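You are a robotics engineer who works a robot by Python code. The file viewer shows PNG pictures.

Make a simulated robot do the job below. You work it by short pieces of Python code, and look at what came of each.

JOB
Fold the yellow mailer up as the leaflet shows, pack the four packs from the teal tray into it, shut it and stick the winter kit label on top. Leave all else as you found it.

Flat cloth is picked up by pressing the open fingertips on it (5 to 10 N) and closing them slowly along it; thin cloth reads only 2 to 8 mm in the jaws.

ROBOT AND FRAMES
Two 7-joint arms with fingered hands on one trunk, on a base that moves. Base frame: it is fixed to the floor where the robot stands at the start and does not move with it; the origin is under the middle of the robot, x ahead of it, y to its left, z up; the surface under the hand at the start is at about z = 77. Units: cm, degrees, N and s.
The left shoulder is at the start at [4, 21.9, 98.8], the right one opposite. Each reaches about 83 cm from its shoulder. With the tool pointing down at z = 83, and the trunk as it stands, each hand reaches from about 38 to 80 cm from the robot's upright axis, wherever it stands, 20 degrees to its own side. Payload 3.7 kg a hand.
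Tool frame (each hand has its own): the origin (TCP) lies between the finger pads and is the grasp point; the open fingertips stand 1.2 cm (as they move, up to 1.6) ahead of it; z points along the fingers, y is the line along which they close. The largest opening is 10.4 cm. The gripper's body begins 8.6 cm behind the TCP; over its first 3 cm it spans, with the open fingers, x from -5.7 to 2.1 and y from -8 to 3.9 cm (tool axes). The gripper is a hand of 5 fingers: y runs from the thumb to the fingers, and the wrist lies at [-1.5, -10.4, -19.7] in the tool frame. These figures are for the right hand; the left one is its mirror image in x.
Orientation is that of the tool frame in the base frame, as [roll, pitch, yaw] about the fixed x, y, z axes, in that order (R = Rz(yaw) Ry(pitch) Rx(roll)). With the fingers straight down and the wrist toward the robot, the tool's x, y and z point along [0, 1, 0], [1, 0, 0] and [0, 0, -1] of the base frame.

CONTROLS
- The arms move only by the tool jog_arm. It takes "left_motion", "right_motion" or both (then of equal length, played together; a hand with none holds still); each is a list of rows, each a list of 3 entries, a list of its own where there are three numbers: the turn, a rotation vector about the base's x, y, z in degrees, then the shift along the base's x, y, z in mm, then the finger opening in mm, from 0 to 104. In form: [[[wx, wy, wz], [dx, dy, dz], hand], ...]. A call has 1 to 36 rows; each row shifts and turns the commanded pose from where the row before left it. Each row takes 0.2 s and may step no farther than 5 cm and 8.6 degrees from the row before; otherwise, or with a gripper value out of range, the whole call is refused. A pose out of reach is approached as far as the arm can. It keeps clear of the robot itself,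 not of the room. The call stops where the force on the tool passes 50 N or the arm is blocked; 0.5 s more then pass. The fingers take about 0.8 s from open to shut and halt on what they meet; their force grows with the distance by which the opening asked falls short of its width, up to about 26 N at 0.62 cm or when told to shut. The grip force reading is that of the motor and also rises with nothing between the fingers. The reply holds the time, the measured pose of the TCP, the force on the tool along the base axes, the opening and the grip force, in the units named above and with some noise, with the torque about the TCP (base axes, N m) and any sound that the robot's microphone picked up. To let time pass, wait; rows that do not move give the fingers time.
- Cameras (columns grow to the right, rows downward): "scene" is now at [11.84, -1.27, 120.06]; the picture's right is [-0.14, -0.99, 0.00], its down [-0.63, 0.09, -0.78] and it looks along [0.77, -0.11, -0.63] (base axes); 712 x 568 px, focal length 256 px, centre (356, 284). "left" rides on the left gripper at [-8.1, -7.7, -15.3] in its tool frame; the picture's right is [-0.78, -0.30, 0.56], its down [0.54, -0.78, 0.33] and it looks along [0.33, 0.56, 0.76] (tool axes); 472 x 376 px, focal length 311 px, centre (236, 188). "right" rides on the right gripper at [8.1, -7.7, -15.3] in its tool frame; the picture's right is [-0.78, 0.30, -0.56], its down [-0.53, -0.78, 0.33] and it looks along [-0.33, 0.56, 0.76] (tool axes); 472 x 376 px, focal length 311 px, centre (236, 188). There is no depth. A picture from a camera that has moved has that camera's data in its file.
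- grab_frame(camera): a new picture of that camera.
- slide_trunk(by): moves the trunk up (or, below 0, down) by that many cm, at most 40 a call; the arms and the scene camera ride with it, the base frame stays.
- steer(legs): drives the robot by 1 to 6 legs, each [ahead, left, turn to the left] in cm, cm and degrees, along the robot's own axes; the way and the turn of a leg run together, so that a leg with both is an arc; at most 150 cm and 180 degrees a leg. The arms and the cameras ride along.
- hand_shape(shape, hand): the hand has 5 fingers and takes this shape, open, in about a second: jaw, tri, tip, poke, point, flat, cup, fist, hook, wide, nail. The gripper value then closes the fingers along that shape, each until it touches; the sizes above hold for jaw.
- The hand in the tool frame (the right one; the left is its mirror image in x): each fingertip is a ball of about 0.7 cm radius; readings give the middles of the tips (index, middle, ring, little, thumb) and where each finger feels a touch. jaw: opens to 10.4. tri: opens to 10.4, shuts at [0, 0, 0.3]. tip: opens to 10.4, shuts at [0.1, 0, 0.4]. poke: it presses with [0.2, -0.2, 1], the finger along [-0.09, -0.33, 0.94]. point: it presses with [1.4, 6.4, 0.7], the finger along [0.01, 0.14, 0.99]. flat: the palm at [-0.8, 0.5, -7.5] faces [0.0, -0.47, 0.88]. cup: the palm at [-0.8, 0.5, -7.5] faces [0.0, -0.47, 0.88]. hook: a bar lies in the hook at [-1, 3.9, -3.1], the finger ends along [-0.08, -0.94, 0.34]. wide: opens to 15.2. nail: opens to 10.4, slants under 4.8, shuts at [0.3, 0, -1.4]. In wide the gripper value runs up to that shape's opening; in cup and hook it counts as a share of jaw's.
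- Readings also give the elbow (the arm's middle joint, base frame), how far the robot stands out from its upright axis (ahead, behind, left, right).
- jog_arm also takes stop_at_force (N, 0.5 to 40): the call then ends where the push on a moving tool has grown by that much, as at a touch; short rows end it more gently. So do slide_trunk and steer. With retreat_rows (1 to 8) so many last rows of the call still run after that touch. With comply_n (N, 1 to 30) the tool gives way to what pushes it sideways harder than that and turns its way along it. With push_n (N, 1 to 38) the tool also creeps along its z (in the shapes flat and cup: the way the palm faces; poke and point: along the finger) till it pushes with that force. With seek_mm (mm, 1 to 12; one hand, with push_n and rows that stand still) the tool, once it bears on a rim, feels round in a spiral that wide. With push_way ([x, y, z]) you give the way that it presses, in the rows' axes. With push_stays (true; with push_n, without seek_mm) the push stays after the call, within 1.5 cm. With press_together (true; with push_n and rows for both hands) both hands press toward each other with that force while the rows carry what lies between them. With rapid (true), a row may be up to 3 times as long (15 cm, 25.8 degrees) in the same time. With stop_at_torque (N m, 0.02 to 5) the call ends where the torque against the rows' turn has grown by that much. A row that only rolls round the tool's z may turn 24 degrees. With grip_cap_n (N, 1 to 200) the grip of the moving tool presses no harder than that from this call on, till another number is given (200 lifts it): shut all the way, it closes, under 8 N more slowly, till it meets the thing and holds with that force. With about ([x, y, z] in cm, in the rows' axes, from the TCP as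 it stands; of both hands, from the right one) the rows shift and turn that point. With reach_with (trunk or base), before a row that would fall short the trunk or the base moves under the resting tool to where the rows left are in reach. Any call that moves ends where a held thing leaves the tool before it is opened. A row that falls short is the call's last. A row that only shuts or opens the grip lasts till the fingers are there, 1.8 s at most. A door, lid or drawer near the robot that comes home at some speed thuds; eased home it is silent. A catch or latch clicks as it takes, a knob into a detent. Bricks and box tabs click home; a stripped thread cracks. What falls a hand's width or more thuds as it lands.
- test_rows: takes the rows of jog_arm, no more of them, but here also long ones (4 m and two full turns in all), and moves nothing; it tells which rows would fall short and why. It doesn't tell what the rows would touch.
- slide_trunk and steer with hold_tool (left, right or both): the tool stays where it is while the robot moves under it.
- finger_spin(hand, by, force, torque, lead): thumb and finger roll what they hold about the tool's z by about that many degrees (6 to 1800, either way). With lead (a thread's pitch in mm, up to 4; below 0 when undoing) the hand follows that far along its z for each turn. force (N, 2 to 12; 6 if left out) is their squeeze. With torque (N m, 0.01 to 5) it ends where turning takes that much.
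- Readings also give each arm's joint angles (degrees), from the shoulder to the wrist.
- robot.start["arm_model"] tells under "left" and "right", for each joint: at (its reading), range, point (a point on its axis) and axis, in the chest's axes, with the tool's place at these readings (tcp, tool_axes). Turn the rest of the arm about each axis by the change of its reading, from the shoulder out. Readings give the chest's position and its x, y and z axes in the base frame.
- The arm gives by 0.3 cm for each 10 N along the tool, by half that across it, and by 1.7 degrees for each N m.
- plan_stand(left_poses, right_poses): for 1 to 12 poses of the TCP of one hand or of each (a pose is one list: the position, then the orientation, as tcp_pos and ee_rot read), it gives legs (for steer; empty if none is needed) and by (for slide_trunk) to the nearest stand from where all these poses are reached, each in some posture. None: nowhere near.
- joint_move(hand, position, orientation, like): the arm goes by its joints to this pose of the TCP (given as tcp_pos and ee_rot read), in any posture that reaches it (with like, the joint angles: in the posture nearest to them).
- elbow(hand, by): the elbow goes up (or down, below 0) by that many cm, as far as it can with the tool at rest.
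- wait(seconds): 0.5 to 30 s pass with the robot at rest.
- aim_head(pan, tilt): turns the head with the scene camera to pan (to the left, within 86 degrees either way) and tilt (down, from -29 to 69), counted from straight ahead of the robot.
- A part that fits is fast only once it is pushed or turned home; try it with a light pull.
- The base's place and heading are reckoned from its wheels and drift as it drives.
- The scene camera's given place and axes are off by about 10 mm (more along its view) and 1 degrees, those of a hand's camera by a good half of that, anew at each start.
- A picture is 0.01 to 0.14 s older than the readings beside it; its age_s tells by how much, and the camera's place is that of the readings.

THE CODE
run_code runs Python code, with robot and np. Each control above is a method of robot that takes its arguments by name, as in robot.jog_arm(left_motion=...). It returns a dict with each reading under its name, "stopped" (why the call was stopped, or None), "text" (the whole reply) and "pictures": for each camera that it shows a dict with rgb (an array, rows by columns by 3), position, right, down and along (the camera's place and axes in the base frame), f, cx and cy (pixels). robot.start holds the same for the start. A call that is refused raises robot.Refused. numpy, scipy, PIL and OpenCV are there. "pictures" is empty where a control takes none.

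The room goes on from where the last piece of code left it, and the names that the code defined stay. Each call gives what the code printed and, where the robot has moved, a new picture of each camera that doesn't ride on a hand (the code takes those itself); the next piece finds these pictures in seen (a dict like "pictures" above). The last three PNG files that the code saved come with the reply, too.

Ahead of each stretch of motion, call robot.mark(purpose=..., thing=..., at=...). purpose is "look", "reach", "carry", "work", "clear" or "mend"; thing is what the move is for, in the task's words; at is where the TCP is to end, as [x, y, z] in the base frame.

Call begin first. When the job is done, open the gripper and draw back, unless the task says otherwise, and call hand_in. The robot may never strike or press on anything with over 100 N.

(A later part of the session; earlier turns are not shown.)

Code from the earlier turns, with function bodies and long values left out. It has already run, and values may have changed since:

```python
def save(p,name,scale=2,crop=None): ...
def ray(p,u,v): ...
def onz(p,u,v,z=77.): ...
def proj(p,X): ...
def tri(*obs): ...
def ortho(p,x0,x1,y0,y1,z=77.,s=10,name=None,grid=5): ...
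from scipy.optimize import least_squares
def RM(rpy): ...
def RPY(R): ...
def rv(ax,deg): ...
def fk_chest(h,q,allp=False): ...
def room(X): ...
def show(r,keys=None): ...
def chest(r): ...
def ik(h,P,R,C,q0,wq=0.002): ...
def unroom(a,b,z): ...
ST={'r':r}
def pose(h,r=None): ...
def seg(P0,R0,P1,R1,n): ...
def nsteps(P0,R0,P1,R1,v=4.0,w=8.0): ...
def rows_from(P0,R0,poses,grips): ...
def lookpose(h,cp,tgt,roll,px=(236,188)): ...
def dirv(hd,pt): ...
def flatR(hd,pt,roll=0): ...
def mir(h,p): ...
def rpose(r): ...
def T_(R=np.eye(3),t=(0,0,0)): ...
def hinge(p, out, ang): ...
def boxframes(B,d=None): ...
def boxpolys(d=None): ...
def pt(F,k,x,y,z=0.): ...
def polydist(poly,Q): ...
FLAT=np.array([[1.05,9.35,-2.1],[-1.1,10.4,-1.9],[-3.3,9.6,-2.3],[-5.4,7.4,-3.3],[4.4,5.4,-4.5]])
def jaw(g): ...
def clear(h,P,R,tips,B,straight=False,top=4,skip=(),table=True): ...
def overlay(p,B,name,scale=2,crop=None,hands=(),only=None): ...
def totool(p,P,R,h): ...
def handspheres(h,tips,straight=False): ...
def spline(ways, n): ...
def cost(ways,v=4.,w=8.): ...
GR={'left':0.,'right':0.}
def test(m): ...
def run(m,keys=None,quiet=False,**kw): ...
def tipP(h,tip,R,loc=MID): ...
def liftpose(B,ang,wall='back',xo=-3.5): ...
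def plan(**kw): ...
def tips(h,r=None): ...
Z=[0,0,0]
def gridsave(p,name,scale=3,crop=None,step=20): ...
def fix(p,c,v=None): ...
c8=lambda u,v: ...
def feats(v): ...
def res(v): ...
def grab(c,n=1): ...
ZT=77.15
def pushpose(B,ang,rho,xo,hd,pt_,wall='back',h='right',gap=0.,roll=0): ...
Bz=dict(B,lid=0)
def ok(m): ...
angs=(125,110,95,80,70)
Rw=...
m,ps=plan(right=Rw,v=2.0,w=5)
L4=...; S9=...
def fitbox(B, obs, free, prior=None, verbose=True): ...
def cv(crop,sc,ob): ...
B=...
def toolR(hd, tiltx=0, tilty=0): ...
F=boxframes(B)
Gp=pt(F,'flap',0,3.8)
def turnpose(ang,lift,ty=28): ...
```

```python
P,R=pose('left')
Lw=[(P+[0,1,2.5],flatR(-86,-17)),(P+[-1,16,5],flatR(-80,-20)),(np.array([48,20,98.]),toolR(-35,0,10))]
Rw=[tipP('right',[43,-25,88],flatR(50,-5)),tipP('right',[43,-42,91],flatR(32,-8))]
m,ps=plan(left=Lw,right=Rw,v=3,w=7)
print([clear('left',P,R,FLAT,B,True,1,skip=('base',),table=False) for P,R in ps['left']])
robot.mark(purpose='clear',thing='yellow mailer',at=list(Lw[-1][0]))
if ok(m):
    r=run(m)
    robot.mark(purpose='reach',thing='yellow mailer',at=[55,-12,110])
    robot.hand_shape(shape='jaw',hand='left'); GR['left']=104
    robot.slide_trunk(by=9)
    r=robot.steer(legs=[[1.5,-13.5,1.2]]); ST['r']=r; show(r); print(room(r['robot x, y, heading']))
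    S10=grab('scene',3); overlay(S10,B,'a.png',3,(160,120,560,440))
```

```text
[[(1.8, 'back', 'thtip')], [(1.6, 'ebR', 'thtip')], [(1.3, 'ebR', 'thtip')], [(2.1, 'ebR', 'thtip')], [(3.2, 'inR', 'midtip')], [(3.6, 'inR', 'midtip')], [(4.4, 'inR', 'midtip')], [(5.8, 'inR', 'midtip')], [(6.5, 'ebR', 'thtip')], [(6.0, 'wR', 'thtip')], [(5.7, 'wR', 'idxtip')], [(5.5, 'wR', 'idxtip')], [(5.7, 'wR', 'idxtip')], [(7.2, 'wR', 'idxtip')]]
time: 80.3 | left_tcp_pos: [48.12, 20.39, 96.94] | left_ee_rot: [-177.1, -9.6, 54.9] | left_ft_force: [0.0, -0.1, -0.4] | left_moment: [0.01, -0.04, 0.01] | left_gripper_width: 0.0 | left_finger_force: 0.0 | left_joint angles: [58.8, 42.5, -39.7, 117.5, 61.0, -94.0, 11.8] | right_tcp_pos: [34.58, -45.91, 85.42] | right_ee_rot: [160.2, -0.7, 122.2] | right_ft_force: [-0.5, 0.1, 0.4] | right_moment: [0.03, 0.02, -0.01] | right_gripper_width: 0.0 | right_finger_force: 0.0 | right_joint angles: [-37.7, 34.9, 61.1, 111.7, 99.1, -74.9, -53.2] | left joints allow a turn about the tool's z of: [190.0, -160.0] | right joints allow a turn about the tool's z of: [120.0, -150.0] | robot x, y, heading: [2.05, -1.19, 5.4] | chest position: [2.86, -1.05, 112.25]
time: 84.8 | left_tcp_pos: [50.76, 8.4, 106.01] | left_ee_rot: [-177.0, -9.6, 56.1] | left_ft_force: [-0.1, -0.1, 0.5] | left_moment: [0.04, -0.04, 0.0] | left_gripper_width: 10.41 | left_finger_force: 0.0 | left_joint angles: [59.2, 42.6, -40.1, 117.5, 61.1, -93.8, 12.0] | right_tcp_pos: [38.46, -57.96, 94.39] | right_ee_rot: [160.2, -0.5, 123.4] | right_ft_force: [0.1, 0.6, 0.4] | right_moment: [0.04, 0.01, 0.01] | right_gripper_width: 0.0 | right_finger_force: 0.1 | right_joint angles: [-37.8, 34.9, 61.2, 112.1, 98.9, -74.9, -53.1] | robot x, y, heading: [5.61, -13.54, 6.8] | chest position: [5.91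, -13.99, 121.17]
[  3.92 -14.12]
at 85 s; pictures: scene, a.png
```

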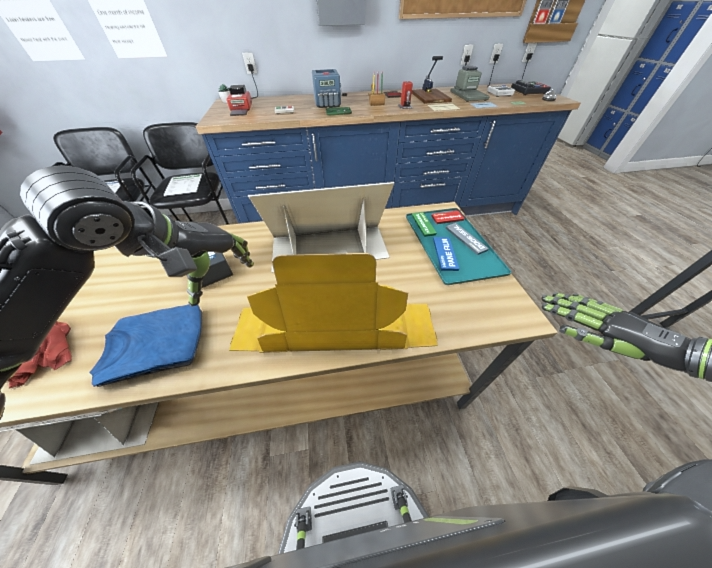

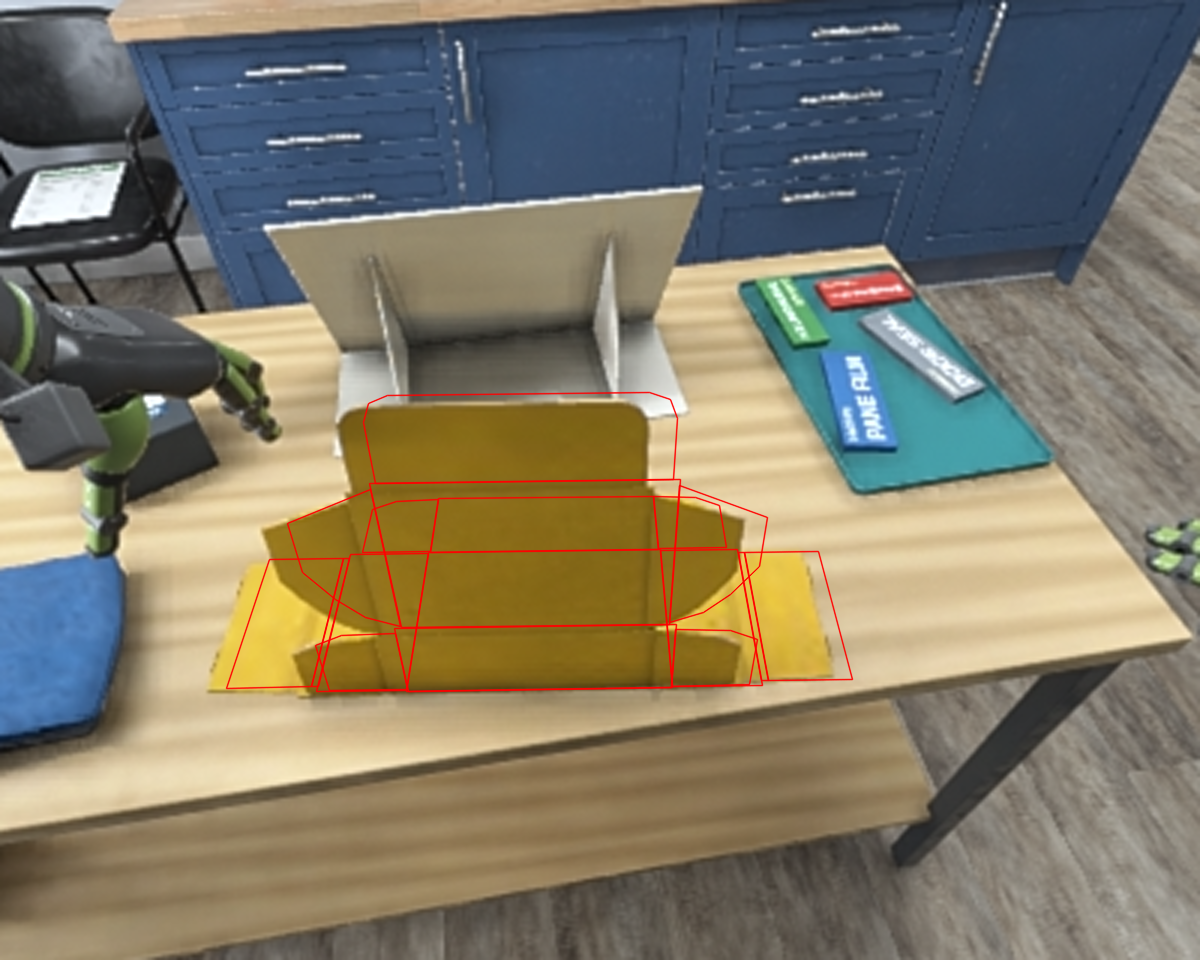

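```python
cr=(160,120)
B=fitbox(B,[(S10,cv(cr,3,{('inR',-7.25,7.6):(209,691),('inL',7.25,7.6):(834,677),('inR',7.25,7.6):(249,564),('inL',-7.25,7.6):(797,555),('outR',-7.75,8.05):(299,696),('lid',11.2,14.9):(346,494),('lid',-11.2,14.9):(654,488),('wR',-11.3,6.8):(263,530),('wL',11.3,6.8):(744,519),('flap',0,7.1):(494,403)}))],['x','y','yaw','back'])
for k,(u,v) in {'edgeL':(0,831),'edgeM':(600,736),'corner':(1190,638),'standR':(689,414),'standL':(334,456),'tray':(860,493),'shirt':(126,575),'shirt2':(100,738)}.items():
    X=onz(S10,160+u/3,120+v/3,ZT); print(k,X,room(X))
F=boxframes(B); Gp=pt(F,'flap',0,4.0); print('grip',Gp,room(Gp),'crease',room(pt(F,'back',0,0)))
```

```text
{'x': 58.01, 'y': -10.02, 'yaw': 87.94, 'back': 100.64} res [0.6 0.5 0.  0.2 0.6 0.4 1.1 1.4 0.4 0.1 0.8 0.7 1.1 0.9 0.5 0.6 0.8 0.7 0.5 0.4]
edgeL [40.65 31.71 77.15] [44.21 26.52]
edgeM [ 45.59 -16.47  77.15] [ 43.25 -21.91]
corner [ 51.78 -72.37  77.15] [ 42.57 -78.14]
standR [ 85.8  -30.09  77.15] [ 81.49 -40.32]
standL [81.38 11.94 77.15] [82.22  1.93]
tray [ 71.76 -46.96  77.15] [ 65.5  -55.36]
shirt [65.6  30.28 77.15] [68.8  22.06]
shirt2 [48.08 26.58 77.15] [50.96 20.52]
grip [ 55.    -9.91 103.72] [ 53.39 -16.54] crease [ 48.65 -15.79]
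at 85 s; pictures: none, as the robot has not moved
```

```python
TE=43.3
Rg=toolR(-2.1,-5,28); Gp=pt(F,'flap',0,3.9)
Lw=[(np.array([53,2,112.5]),toolR(-18,-2,18)),(Gp-Rg[:,2]*7.5,Rg),(Gp,Rg)]
m,ps=plan(left=Lw,v=2.5,w=6,gl=[104,70,55,50])
print([clear('left',P,R,jaw(row[2]),B,top=1) for (P,R),row in zip(ps['left'],m['left_motion'])])
robot.mark(purpose='reach',thing='yellow mailer',at=list(Gp))
if ok(m):
    r=run(m); L5=grab('left'); overlay(L5,B,'a.png',2)
```

```text
[[(3.0, 'flap', 'idxtip')], [(3.6, 'flap', 'idxtip')], [(4.5, 'flap', 'idxtip')], [(4.7, 'flap', 'idxtip')], [(4.5, 'flap', 'idxtip')], [(4.4, 'flap', 'idxtip')], [(4.4, 'flap', 'idxtip')], [(4.2, 'flap', 'idxtip')], [(4.1, 'flap', 'idxtip')], [(3.8, 'flap', 'idxtip')], [(3.4, 'flap', 'idxtip')], [(2.6, 'flap', 'idxtip')], [(2.2, 'flap', 'midtip')], [(2.0, 'flap', 'littip')]]
time: 88.7 | left_tcp_pos: [55.08, -9.53, 103.32] | left_ee_rot: [-174.9, -27.9, 87.8] | left_ft_force: [-0.6, 0.1, -0.4] | left_moment: [0.01, 0.01, 0.02] | left_gripper_width: 5.08 | left_finger_force: 0.1 | left_joint angles: [96.6, 1.6, -95.3, 88.3, 58.6, -101.8, 66.9] | left joints allow a turn about the tool's z of: [130.0, -60.0] | robot x, y, heading: [5.61, -13.53, 6.8] | chest position: [5.93, -13.98, 121.13]
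at 89 s; pictures: scene, a.png
```

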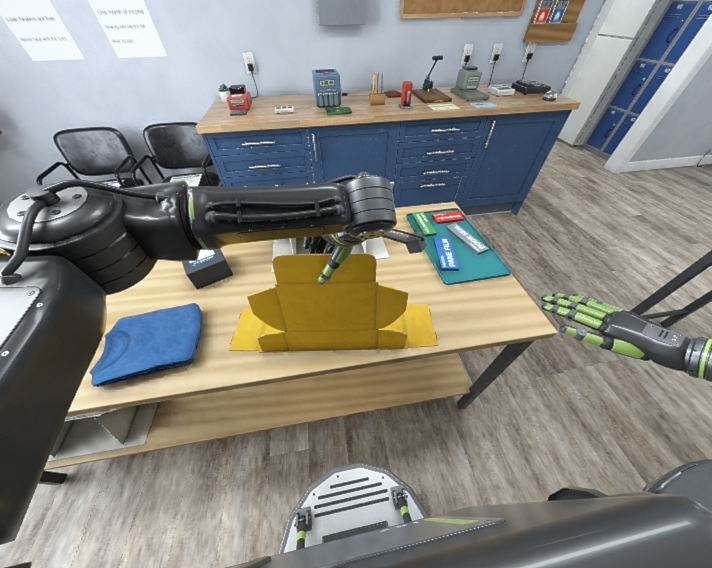

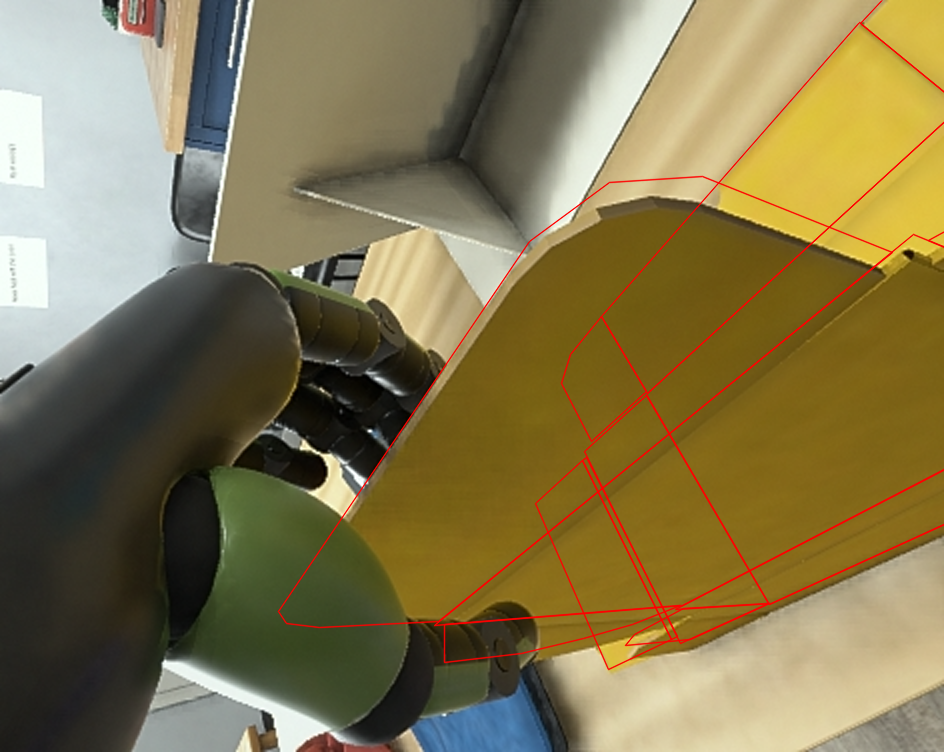

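```python
robot.mark(purpose='carry',thing='yellow mailer',at=[54,-9,103.5])
r=run({'left_motion':[[Z,Z,0]]*2},grip_cap_n=22)
def turnpose(ang,lift,ty=28):
    a=np.interp(ang,[0,25,60,80,108,140,171.7],[48.6,47,47,49,51.5,54.3,55.9]); hd=-2.1-ang
    lean=np.interp(ang,[0,30,171.7],[4.0,3.5,3.5])
    P=unroom(a,-15.7,Gp[2]+lift)+dirv(hd,0)*lean
    return P,toolR(hd,-5,ty)
m,ps=plan(left=[turnpose(0,5.5)],v=1.0)
r=run(m)
S10=grab('scene',2); L5=grab('left'); gridsave(S10,'a.png',3,(160,120,560,440)); gridsave(L5,'b.png',2)
ways=[turnpose(a,5.5) for a in (12,25,45,60,80,108,125,140,155,171.7)]
m,ps=plan(left=ways,w=5.5); test(m)
```

```text
time: 91.2 | left_tcp_pos: [55.08, -9.57, 103.37] | left_ee_rot: [-175.0, -27.9, 87.8] | left_ft_force: [0.2, 0.2, 1.3] | left_mean force: [-0.09, 0.07, 0.38] | left_moment: [0.0, 0.03, -0.08] | left_gripper_width: 0.0 | left_finger_force: 21.8 | left_touch: [[-0.56, 0.04, 0.28], [1.09, -0.15, 0.33], [2.78, -0.22, -0.05], -, [-0.07, -0.37, 0.32]] | left_joint angles: [96.6, 1.6, -95.3, 88.3, 58.6, -101.8, 66.7] | left joints allow a turn about the tool's z of: [130.0, -60.0] | robot x, y, heading: [5.61, -13.53, 6.8] | chest position: [5.92, -14.0, 121.13]
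time: 93.0 | left_tcp_pos: [53.98, -9.9, 109.48] | left_ee_rot: [-174.9, -28.3, 87.9] | left_ft_force: [-0.5, 0.4, -0.9] | left_moment: [-0.04, -0.02, -0.02] | left_gripper_width: 0.0 | left_finger_force: 22.7 | left_touch: [[-0.72, 0.0, 0.3], [0.97, -0.26, 0.19], [2.7, -0.46, -0.09], -, [-0.12, -0.34, 0.32]] | left_joint angles: [106.1, 1.0, -95.2, 88.8, 67.9, -102.8, 66.4] | left joints allow a turn about the tool's z of: [130.0, -50.0] | robot x, y, heading: [5.61, -13.53, 6.8] | chest position: [5.95, -13.87, 121.25]
TEST 32 every row is in reach
left fingertips at the last pose, as now bent (base frame): [[53.4, -8.8, 108.3], [53.6, -10.3, 109.1], [54.0, -11.7, 110.3], [53.6, -12.4, 112.0], [54.6, -9.1, 108.8]]
at 93 s; pictures: scene, a.png, b.png
```

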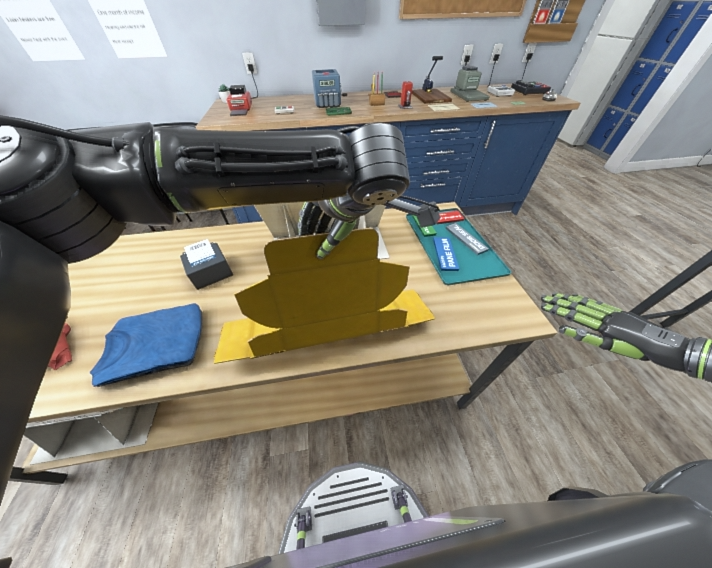

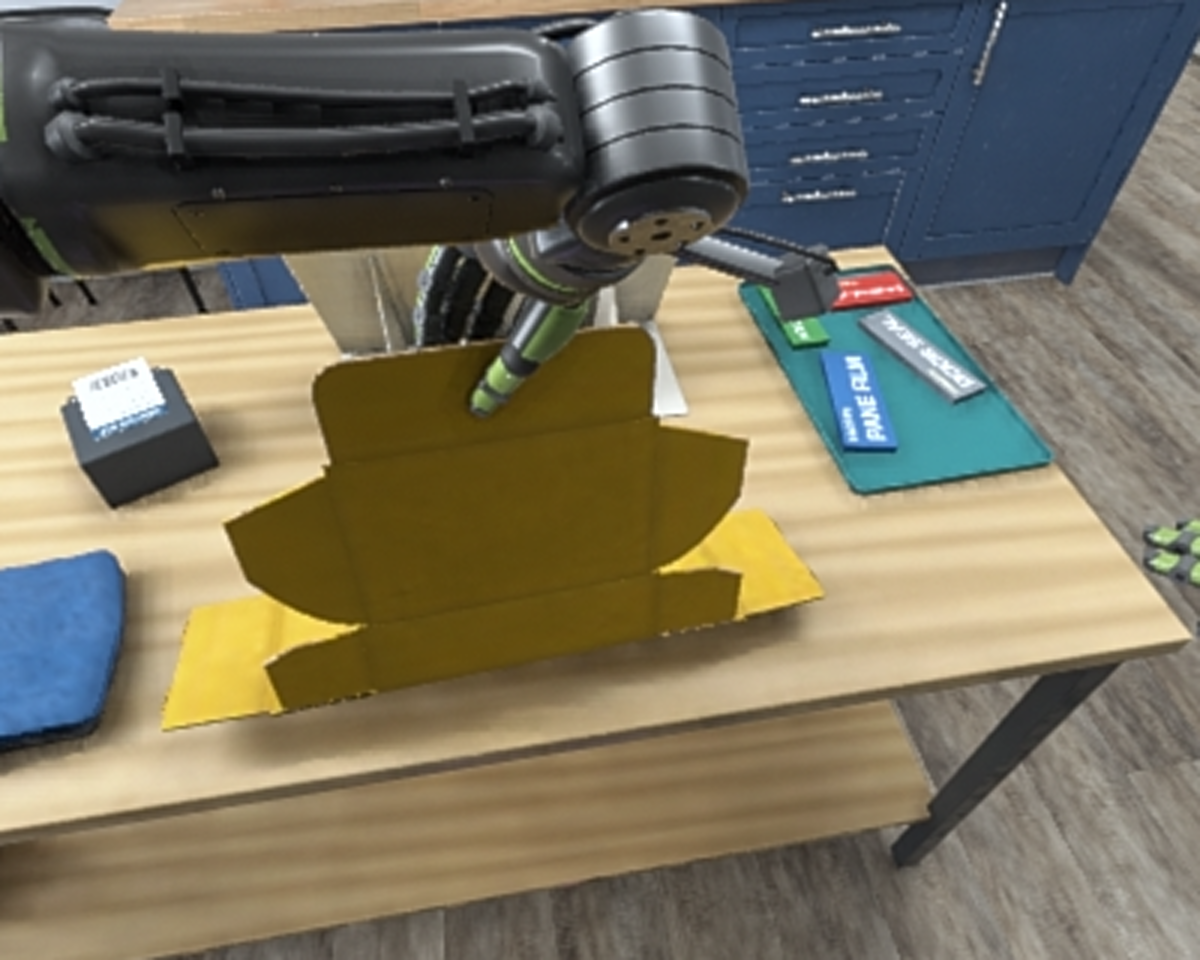

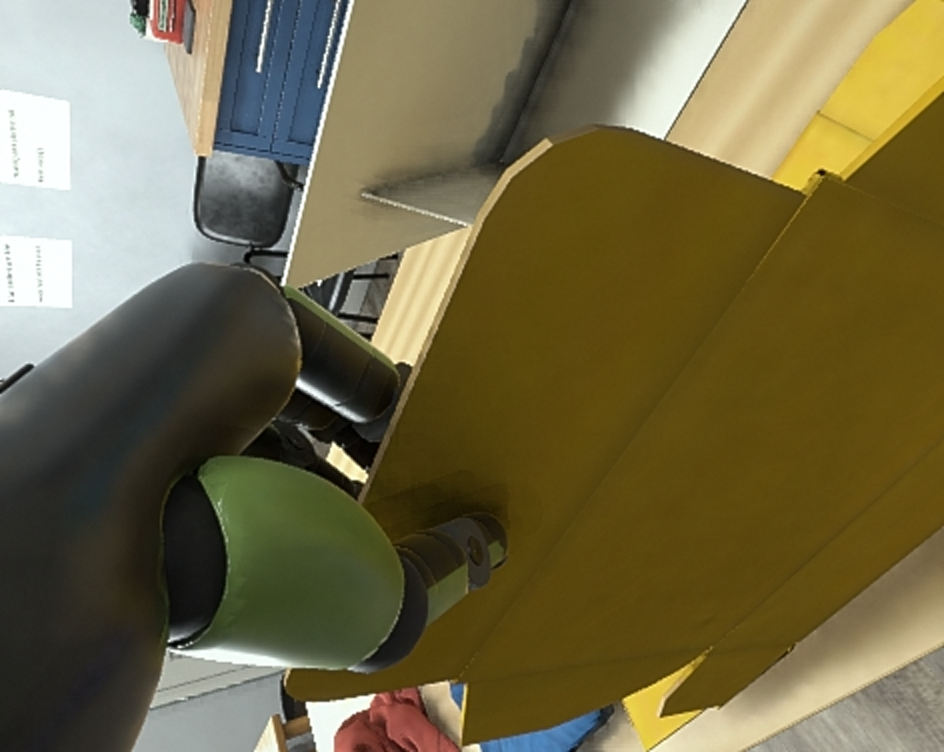

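```python
Bh=fitbox(dict(B,z=80,tx=10,ty=0,yaw=96),[(S10,cv(cr,3,{('inR',-7.25,7.6):(163,729),('inL',7.25,7.6):(823,598),('inR',7.25,7.6):(191,607),('inL',-7.25,7.6):(763,509),('lid',11.2,14.9):(324,466),('lid',-11.2,14.9):(659,416),('wR',-11.3,6.8):(223,524),('wL',11.3,6.8):(748,441),('lid',11.2,0):(360,624),('lid',-11.2,0):(657,571)})),
 (L5,cv((0,0),2,{('lid',-11.2,14.9):(822,171),('lid',11.2,14.9):(462,682)}))],['x','y','z','yaw','tx','ty','back','lid'])
Fh=boxframes(Bh); print(pt(Fh,'front',0,7.45),pt(Fh,'back',0,0),pt(Fh,'flap',0,3.9))
P0,R0=pose('left')
ptsL=np.array([R0.T@(pt(Fh,k,*a)-P0) for k,pl in boxpolys().items() for a in pl])
def turnpose(ang,lift,ty=28):
    a=np.interp(ang,[0,25,65,89,117,150,181],[51.5,49,47.5,48.5,50,51.5,52]); hd=-2.1-ang
    return unroom(a,np.interp(ang,[0,90,181],[-16.3,-18,-16]),Gp[2]+lift),toolR(hd,-5,ty)
angs=(12,25,45,65,89,105,117,135,150,165,179)
ways=[turnpose(a,6) for a in angs]
for a,(P,R) in zip(angs,ways):
    W=ptsL@R.T+P; ab=np.array([room(w) for w in W]); print(a,'a',ab[:,0].min().round(),ab[:,0].max().round(),'b',ab[:,1].min().round(),ab[:,1].max().round(),'z',W[:,2].min().round(1))
m,ps=plan(left=ways,w=5.5); test(m)
```

```text
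{'x': 57.26, 'y': -8.61, 'z': 81.08, 'yaw': 100.85, 'tx': 13.34, 'ty': -2.02, 'back': 86.39, 'lid': -2.16} res [0.4 0.3 0.7 0.1 1.  0.2 1.2 0.2 1.3 0.5 0.9 0.3 0.2 1.2 0.3 1.2 1.6 0.1 1.7 0.  0.1 0.4 3.6 0.4]
[71.83 -5.82 77.56] [ 49.81 -10.04  82.88] [ 53.85 -10.22 109.37]
12 a 43.0 71.0 b -45.0 12.0 z 77.3
25 a 35.0 72.0 b -46.0 11.0 z 77.3
45 a 27.0 75.0 b -45.0 7.0 z 77.3
65 a 21.0 78.0 b -41.0 -1.0 z 77.3
89 a 21.0 78.0 b -37.0 -12.0 z 77.3
105 a 20.0 78.0 b -39.0 -9.0 z 77.3
117 a 20.0 78.0 b -41.0 -3.0 z 77.3
135 a 23.0 75.0 b -44.0 4.0 z 77.3
150 a 27.0 70.0 b -47.0 8.0 z 77.3
165 a 30.0 64.0 b -47.0 11.0 z 77.3
179 a 33.0 58.0 b -46.0 12.0 z 77.3
TEST 33 every row is in reach
left fingertips at the last pose, as now bent (base frame): [[53.1, -9.2, 108.8], [53.1, -10.7, 109.6], [53.3, -12.1, 110.8], [52.9, -12.8, 112.5], [54.3, -9.6, 109.3]]
at 93 s; pictures: scene
```

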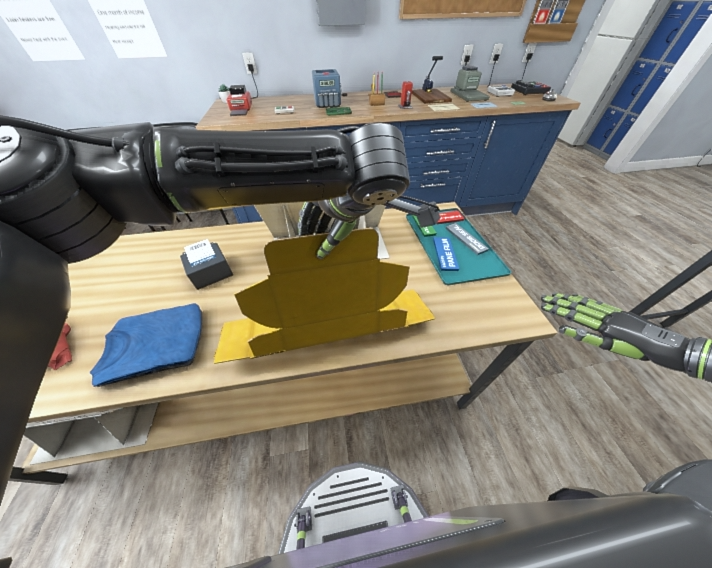

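```python
angs=(3,12,25,45,65,89,105,117,135,150,165,184)
ways=[turnpose(a,np.interp(a,[0,12,150,184],[8,10.5,10.5,9])) for a in angs]
m,ps=plan(left=ways,w=5.6); test(m)
if ok(m):
    r=run(m)
    S10=grab('scene',2); L5=grab('left'); gridsave(S10,'a.png',3,(160,120,560,440)); gridsave(L5,'b.png',2)
```

```text
TEST 34 every row is in reach
left fingertips at the last pose, as now bent (base frame): [[53.2, -9.1, 111.8], [53.1, -10.6, 112.7], [53.1, -12.0, 113.8], [52.7, -12.6, 115.5], [54.3, -9.6, 112.3]]
time: 100.3 | left_tcp_pos: [53.56, -9.69, 112.61] | left_ee_rot: [-175.4, -27.8, -95.7] | left_ft_force: [0.4, 0.1, -1.0] | left_moment: [-0.01, 0.01, 0.01] | left_gripper_width: 0.0 | left_finger_force: 21.9 | left_touch: [[-0.49, 0.08, 0.32], [1.03, -0.06, 0.28], [2.71, -0.21, -0.09], -, [0.06, -0.27, 0.31]] | left_joint angles: [95.8, 4.9, -78.5, 46.8, 128.2, -115.2, -144.3] | left joints allow a turn about the tool's z of: [30.0, -160.0] | robot x, y, heading: [5.61, -13.53, 6.8] | chest position: [5.95, -13.91, 121.58]
at 100 s; pictures: scene, a.png, b.png
```

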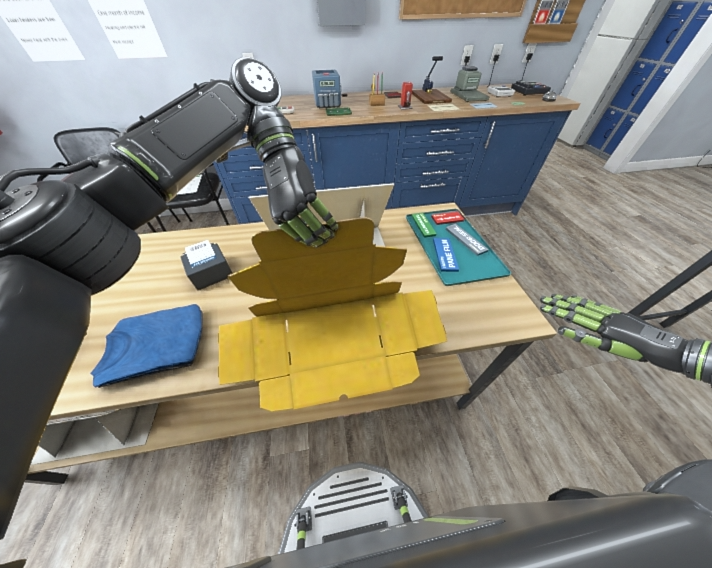

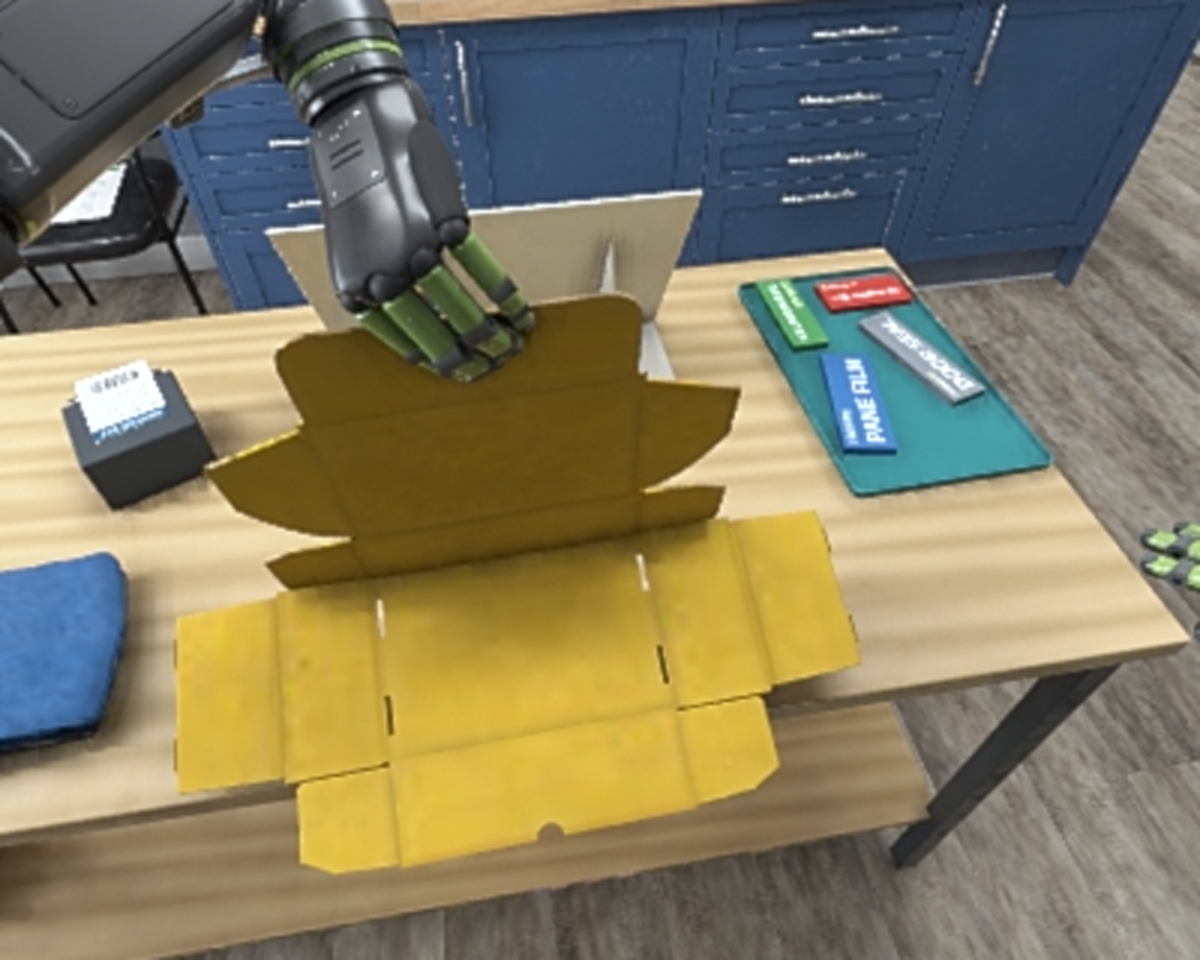

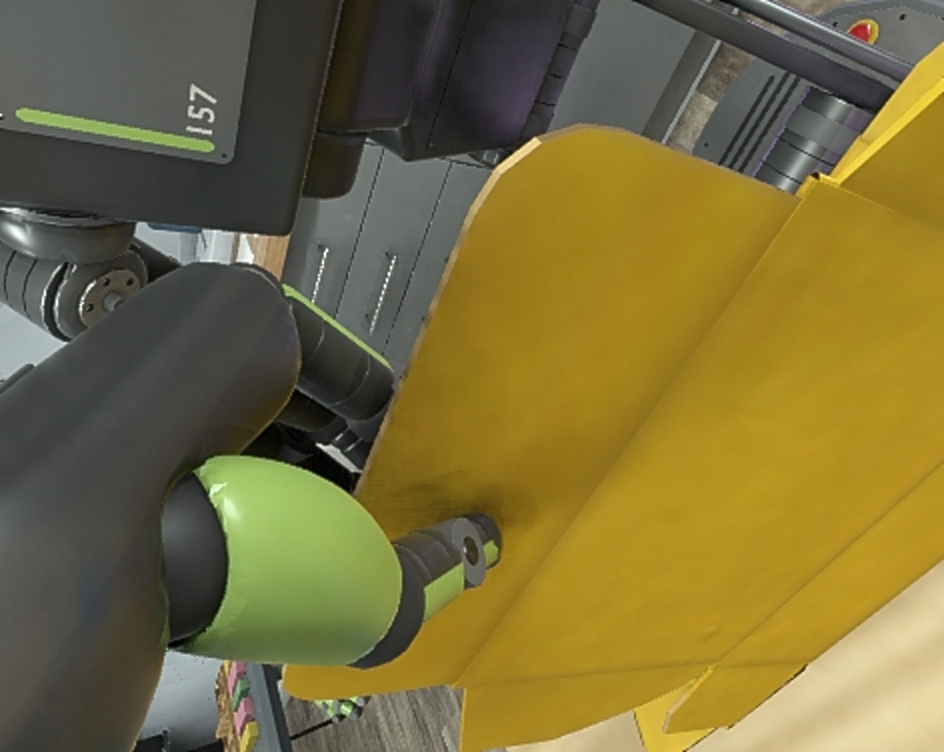

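```python
Bh=fitbox(dict(x=49,y=-10,z=82,yaw=-83,tx=20,ty=0,back=82,lid=-2),[(S10,cv(cr,3,{('inR',7.25,7.6):(859,664),('inR',-7.25,7.6):(815,511),('inL',-7.25,7.6):(180,793),('inL',7.25,7.6):(178,618),('lid',11.2,14.9):(646,372),('lid',-11.2,14.9):(299,424),('wR',-11.3,6.8):(741,389),('wL',11.3,6.8):(205,467),('base',11.95,-7.8):(676,710),('base',-11.95,-7.8):(390,766),('front',-11.8,7.45):(696,806),('front',11.8,7.45):(401,866)})),
 (L5,cv((0,0),2,{('lid',-11.2,14.9):(817,175),('lid',11.2,14.9):(458,687)}))],['x','y','z','yaw','tx','ty','back','lid'])
Fh=boxframes(Bh); print([(room(pt(Fh,*k)),pt(Fh,*k)[2].round(1)) for k in (('back',0,0),('front',0,0),('front',0,7.45),('flap',0,3.9))])
```

```text
{'x': 51.74, 'y': -10.2, 'z': 83.4, 'yaw': -82.03, 'tx': 23.04, 'ty': -0.89, 'back': 70.79, 'lid': 11.75} res [0.1 1.2 0.7 0.2 0.2 1.6 0.5 0.5 2.6 0.  0.4 0.4 0.9 0.1 1.3 0.  0.6 0.1 0.  0.2 0.1 0.6 0.2 0.2 0.8 1.6 0.2 0.1]
[(array([ 57.29, -16.31]), np.float64(86.5)), (array([ 42.93, -16.55]), np.float64(80.3)), (array([ 36.08, -16.67]), np.float64(77.4)), (array([ 51.7, -16. ]), np.float64(112.5))]
at 100 s; pictures: none, as the robot has not moved
```

```python
P,R=pose('left')
Rt=rv([0,0,1],-2.2)@R
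ways=[(unroom(50.3,-16,109.5),Rt),(unroom(50.2,-16,106),Rt),(unroom(50.4,-16,103.4),Rt)]
m,ps=plan(left=ways,v=1.2)
robot.mark(purpose='carry',thing='yellow mailer',at=list(ways[-1][0]))
if ok(m):
    r=run(m)
    S10=grab('scene',2); gridsave(S10,'a.png',3,(160,120,560,440))
```

```text
time: 102.6 | left_tcp_pos: [51.75, -9.46, 103.38] | left_ee_rot: [-175.4, -27.6, -97.9] | left_ft_force: [0.7, 0.1, 0.0] | left_moment: [0.03, 0.03, 0.01] | left_gripper_width: 0.0 | left_finger_force: 22.5 | left_touch: [[-0.46, 0.1, 0.22], [0.99, -0.08, 0.32], [2.63, -0.23, -0.13], -, [0.11, -0.32, 0.24]] | left_joint angles: [87.7, 9.1, -82.8, 57.0, 124.9, -107.1, -147.4] | left joints allow a turn about the tool's z of: [30.0, -150.0] | robot x, y, heading: [5.61, -13.53, 6.8] | chest position: [6.0, -13.95, 121.35]
at 103 s; pictures: scene, a.png
```

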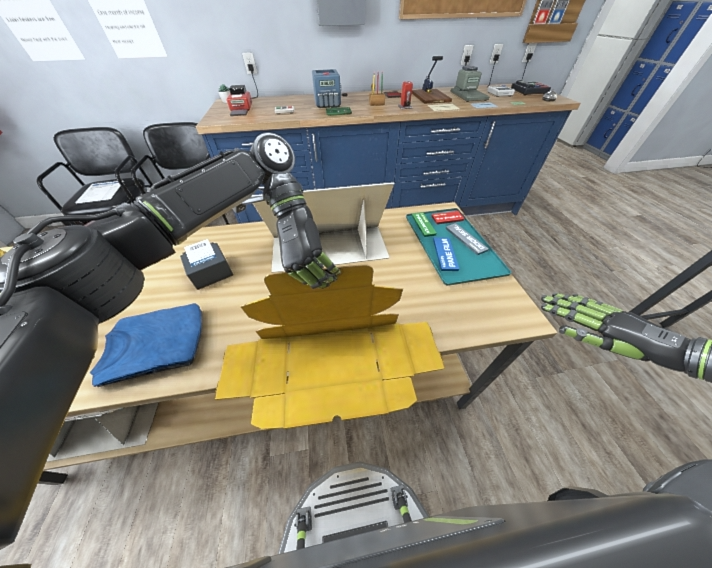

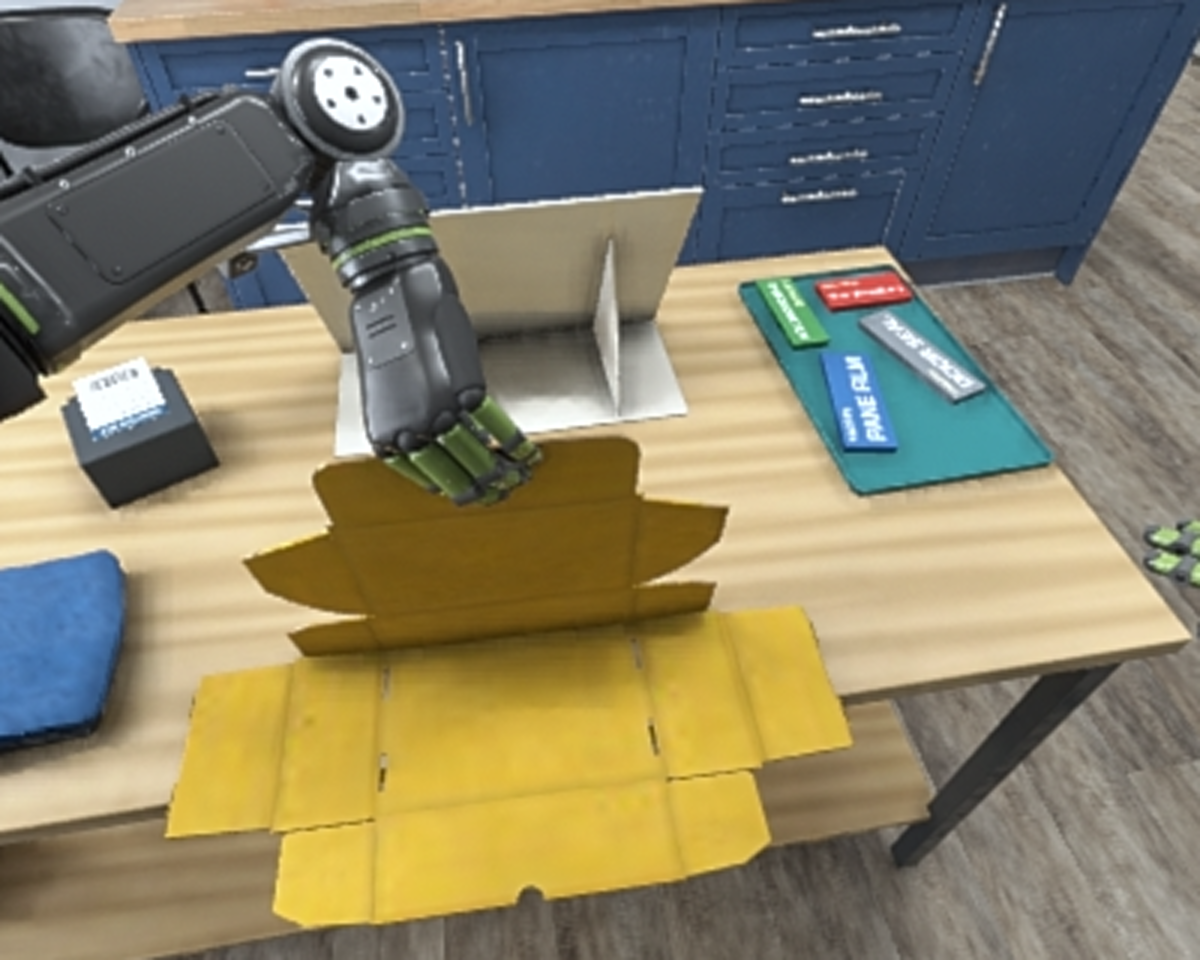

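```python
B=fitbox(dict(x=47,y=-10,z=77.25,yaw=-84,tx=0,ty=0,back=98,lid=0),[(S10,cv(cr,3,{('inR',7.25,7.6):(851,744),('inR',-7.25,7.6):(801,606),('inL',-7.25,7.6):(166,837),('inL',7.25,7.6):(203,675),('lid',11.2,14.9):(641,495),('lid',-11.2,14.9):(328,528),('wR',-11.3,6.8):(728,508),('wL',11.3,6.8):(244,560),('base',11.95,-7.8):(666,780),('base',-11.95,-7.8):(376,819),('front',-11.8,7.45):(686,879),('front',11.8,7.45):(374,922)}))],['x','y','z','yaw','tx','back','lid'])
Fh=boxframes(B); print([(room(pt(Fh,*k)),pt(Fh,*k)[2].round(1)) for k in (('back',0,0),('front',0,0),('inR',7.25,7.6),('inL',-7.25,7.6),('flap',0,3.9))])
```

```text
{'x': 48.6, 'y': -9.24, 'z': 76.88, 'yaw': -85.8, 'tx': 0.52, 'back': 89.8, 'lid': 14.25} res [0.4 1.2 0.5 0.2 0.6 0.9 0.2 0.3 1.2 0.  0.6 0.1 0.1 0.1 0.  0.3 0.2 0.1 0.2 0.  0.7 1.  0.5 0.3]
[(array([ 54.9 , -15.47]), np.float64(77.0)), (array([ 39.32, -14.71]), np.float64(76.8)), (array([ 38.49, -42.93]), np.float64(76.8)), (array([41.25, 13.45]), np.float64(76.8)), (array([ 50.13, -15.24]), np.float64(103.1))]
at 103 s; pictures: none, as the robot has not moved
```

```python
robot.mark(purpose='clear',thing='yellow mailer',at=[52,-7,109])
r=run({'left_motion':[[Z,Z,30],[Z,Z,60],[Z,Z,70]]},grip_cap_n=200)
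S10=grab('scene',3); L5=grab('left'); overlay(S10,B,'a.png',3,(160,120,560,440)); overlay(L5,B,'b.png',2)
```

```text
time: 104.9 | left_tcp_pos: [52.05, -9.39, 103.5] | left_ee_rot: [-175.4, -27.6, -97.9] | left_ft_force: [-0.4, 0.6, -0.2] | left_mean force: [-0.16, 0.16, 0.24] | left_moment: [-0.02, 0.02, -0.02] | left_gripper_width: 6.81 | left_finger_force: 0.0 | left_joint angles: [87.7, 9.0, -82.8, 56.8, 124.8, -107.1, -147.5] | left joints allow a turn about the tool's z of: [30.0, -150.0] | robot x, y, heading: [5.61, -13.53, 6.8] | chest position: [6.03, -13.94, 121.35]
at 105 s; pictures: scene, a.png, b.png
```

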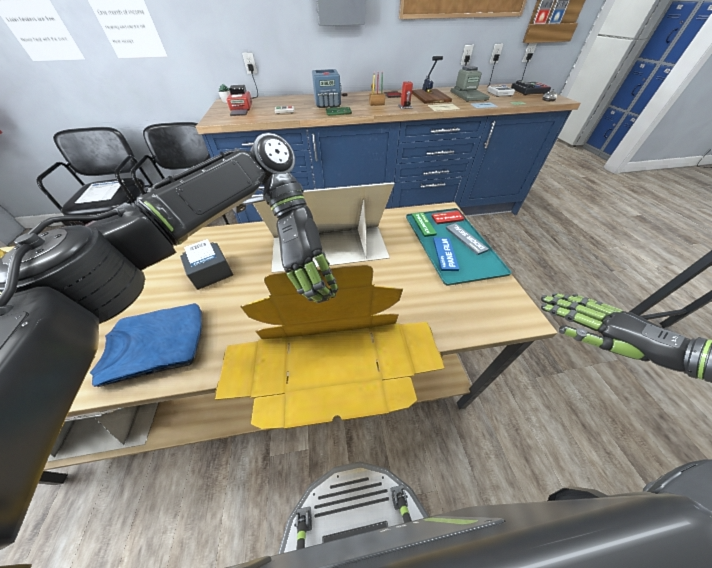

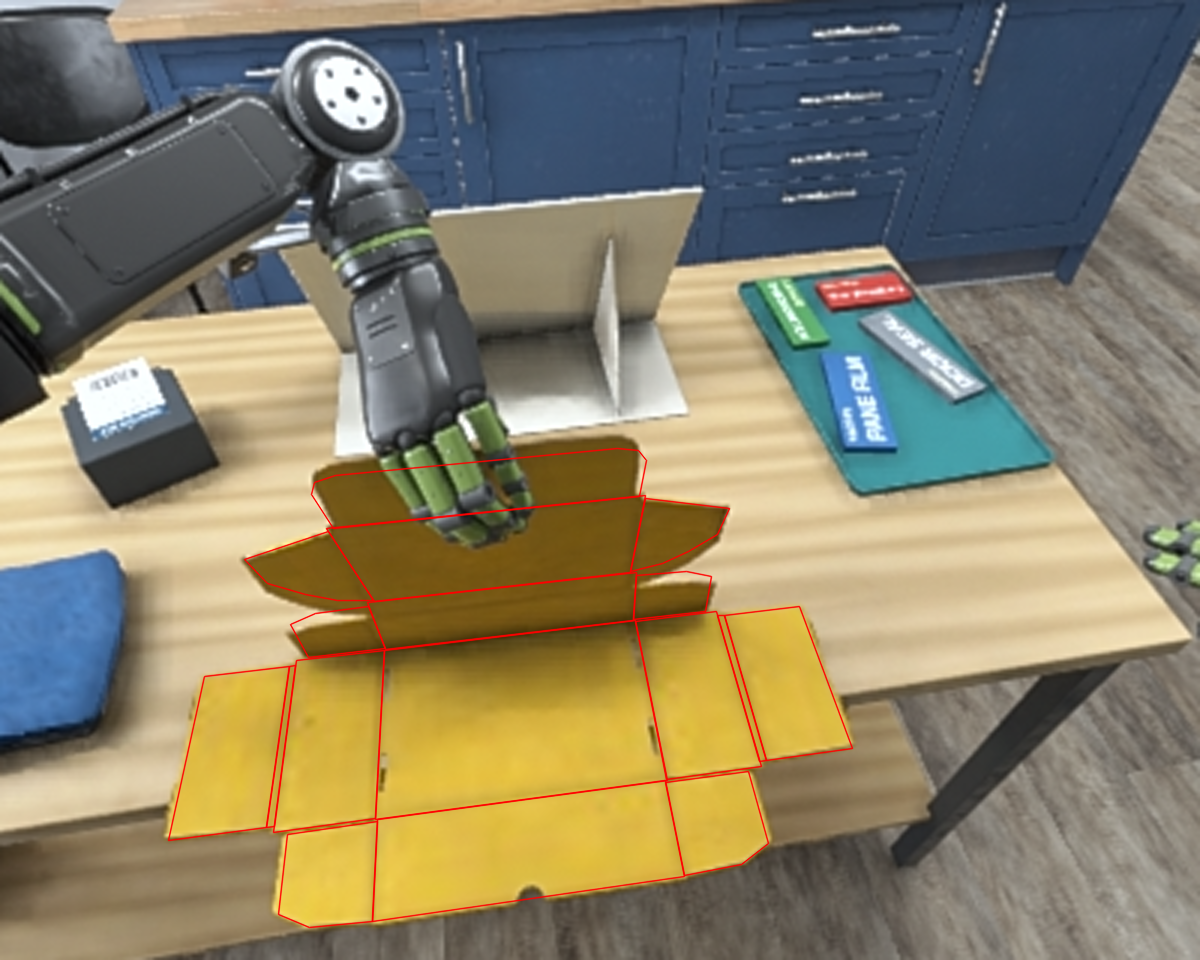

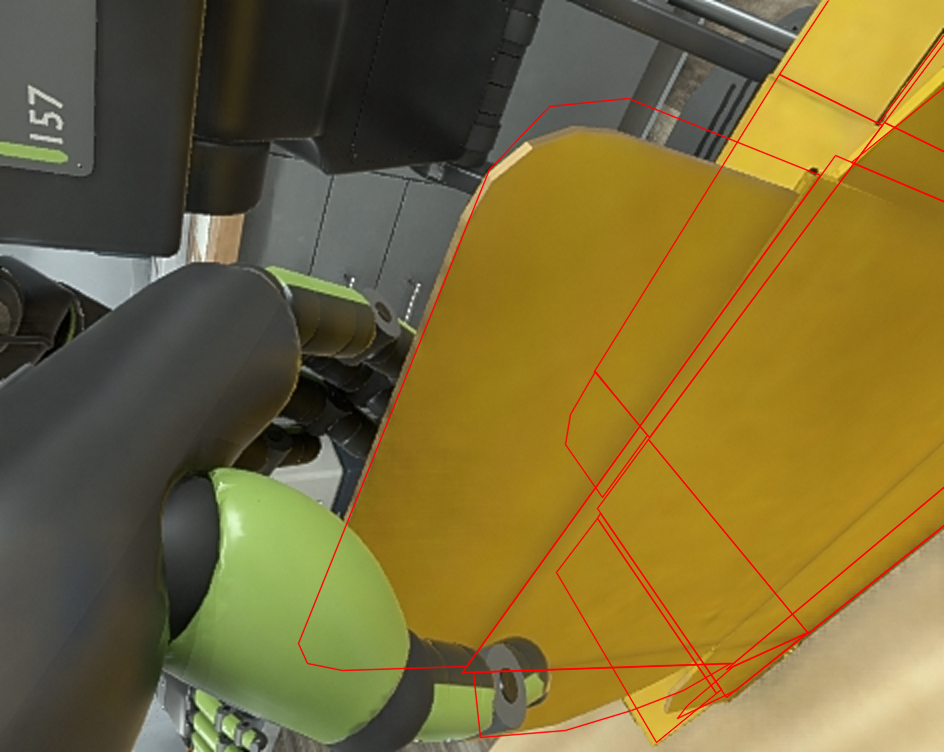

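```python
B=fitbox(dict(B,z=77.25,tx=0,back=100,lid=0),[(S10,cv(cr,3,{('inR',7.25,7.6):(851,744),('inR',-7.25,7.6):(801,606),('inL',-7.25,7.6):(166,837),('inL',7.25,7.6):(203,675),('lid',11.2,14.9):(641,495),('lid',-11.2,14.9):(328,528),('wR',-11.3,6.8):(728,508),('wL',11.3,6.8):(244,560),('base',11.95,-7.8):(666,780),('base',-11.95,-7.8):(376,819),('ebR',-6.0,7.05):(716,583),('ebL',6.0,7.05):(288,634)}))],['x','y','yaw','back'])
def bx(X,Y,Zz=0.,Bb=None): 
    Bb=Bb or B; return np.array([Bb['x'],Bb['y'],Bb['z']])+rv([0,0,1],Bb['yaw'])@np.array([X,Y,Zz])
def tobox(Pw,Bb=None):
    Bb=Bb or B; return (np.array(Pw)-[Bb['x'],Bb['y'],Bb['z']])@rv([0,0,1],Bb['yaw'])
for hd in (0,5,10):
  for Y in (1.5,2.2):
    w=tipP('left',bx(-5,Y,0.6),flatR(B['yaw']+hd,-15))
    print(hd,Y,clear('left',*w,FLAT,dict(B,front=135),True,4,skip=('base','outL','inL','spL'),table=False))
P,R=pose('left')
Lw=[(P-R[:,2]*7+[0,1,1],R),(np.array([50,8,111.]),toolR(-140,5,18)),(np.array([48,20,101.]),toolR(-85,12,0))]
m,ps=plan(left=Lw,gl=[70,70,40])
print([clear('left',P,R,jaw(70),B,top=1) for (P,R) in ps['left']])
robot.mark(purpose='clear',thing='yellow mailer',at=list(Lw[-1][0]))
if ok(m):
    r=run(m)
    robot.mark(purpose='reach',thing='yellow mailer',at=[49,5,74])
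    robot.hand_shape(shape='flat',hand='left'); GR['left']=0
    r=robot.slide_trunk(by=-8); ST['r']=r; show(r)
```

```text
{'x': 48.57, 'y': -9.26, 'yaw': -85.81, 'back': 99.94} res [0.9 0.7 0.2 0.6 0.1 0.5 0.1 0.2 1.6 0.6 1.1 0.5 0.9 0.4 0.7 0.4 0.4 0.6 0.5 0.5 0.4 0.2 0.1 0.4]
0 1.5 [(0.5, 'ebL', 'palm'), (0.5, 'efL', 'th'), (0.5, 'front', 'thtip'), (1.0, 'back', 'littip')]
0 2.2 [(-0.2, 'ebL', 'palm'), (0.3, 'back', 'littip'), (1.0, 'efL', 'th'), (1.0, 'front', 'thtip')]
5 1.5 [(-0.2, 'efL', 'th'), (0.1, 'front', 'th'), (1.3, 'back', 'littip'), (1.7, 'ebL', 'palm')]
5 2.2 [(0.3, 'efL', 'th'), (0.6, 'back', 'littip'), (0.6, 'front', 'th'), (1.0, 'ebL', 'palm')]
10 1.5 [(-1.1, 'efL', 'palm'), (-0.3, 'front', 'th'), (1.6, 'back', 'littip'), (2.2, 'ebL', 'lit')]
10 2.2 [(-0.4, 'efL', 'palm'), (0.2, 'front', 'th'), (0.9, 'back', 'littip'), (1.5, 'ebL', 'lit')]
[[(2.3, 'flap', 'idxtip')], [(3.4, 'flap', 'idxtip')], [(3.7, 'flap', 'idxtip')], [(3.9, 'flap', 'idxtip')], [(4.3, 'flap', 'idxtip')], [(4.7, 'flap', 'midtip')], [(5.3, 'flap', 'midtip')], [(5.8, 'flap', 'ringtip')], [(6.3, 'flap', 'ringtip')], [(6.8, 'flap', 'ringtip')], [(7.3, 'flap', 'ringtip')], [(8.2, 'flap', 'ringtip')], [(9.1, 'flap', 'ringtip')], [(9.7, 'wL', 'midtip')], [(8.7, 'wL', 'midtip')], [(8.2, 'wL', 'midtip')]]
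time: 109.2 | left_tcp_pos: [47.71, 19.72, 100.74] | left_ee_rot: [168.2, -0.4, 4.8] | left_ft_force: [0.4, 0.1, 0.9] | left_moment: [0.0, 0.01, 0.02] | left_gripper_width: 4.05 | left_finger_force: 0.1 | left_joint angles: [82.3, 65.1, -85.8, 83.6, 135.2, -75.3, -81.7] | left joints allow a turn about the tool's z of: [110.0, -220.0] | robot x, y, heading: [5.61, -13.53, 6.8] | chest position: [5.84, -13.77, 121.49]
time: 111.7 | left_tcp_pos: [47.73, 19.7, 92.75] | left_ee_rot: [168.2, -0.5, 4.8] | left_ft_force: [-0.7, 0.3, -0.3] | left_moment: [0.0, 0.03, -0.02] | left_gripper_width: 9.63 | left_finger_force: 0.0 | left_joint angles: [82.6, 65.1, -86.5, 83.5, 135.5, -75.0, -82.0] | right_tcp_pos: [38.35, -57.63, 86.55] | right_ee_rot: [160.1, -0.3, 123.4] | right_ft_force: [0.4, 1.0, 0.4] | right_moment: [0.01, -0.01, 0.03] | right_gripper_width: 0.0 | right_finger_force: 0.0 | right_joint angles: [-37.7, 34.4, 60.7, 111.8, 98.6, -74.6, -53.8] | robot x, y, heading: [5.61, -13.53, 6.8] | chest position: [5.9, -13.74, 113.63]
at 112 s; pictures: scene
```

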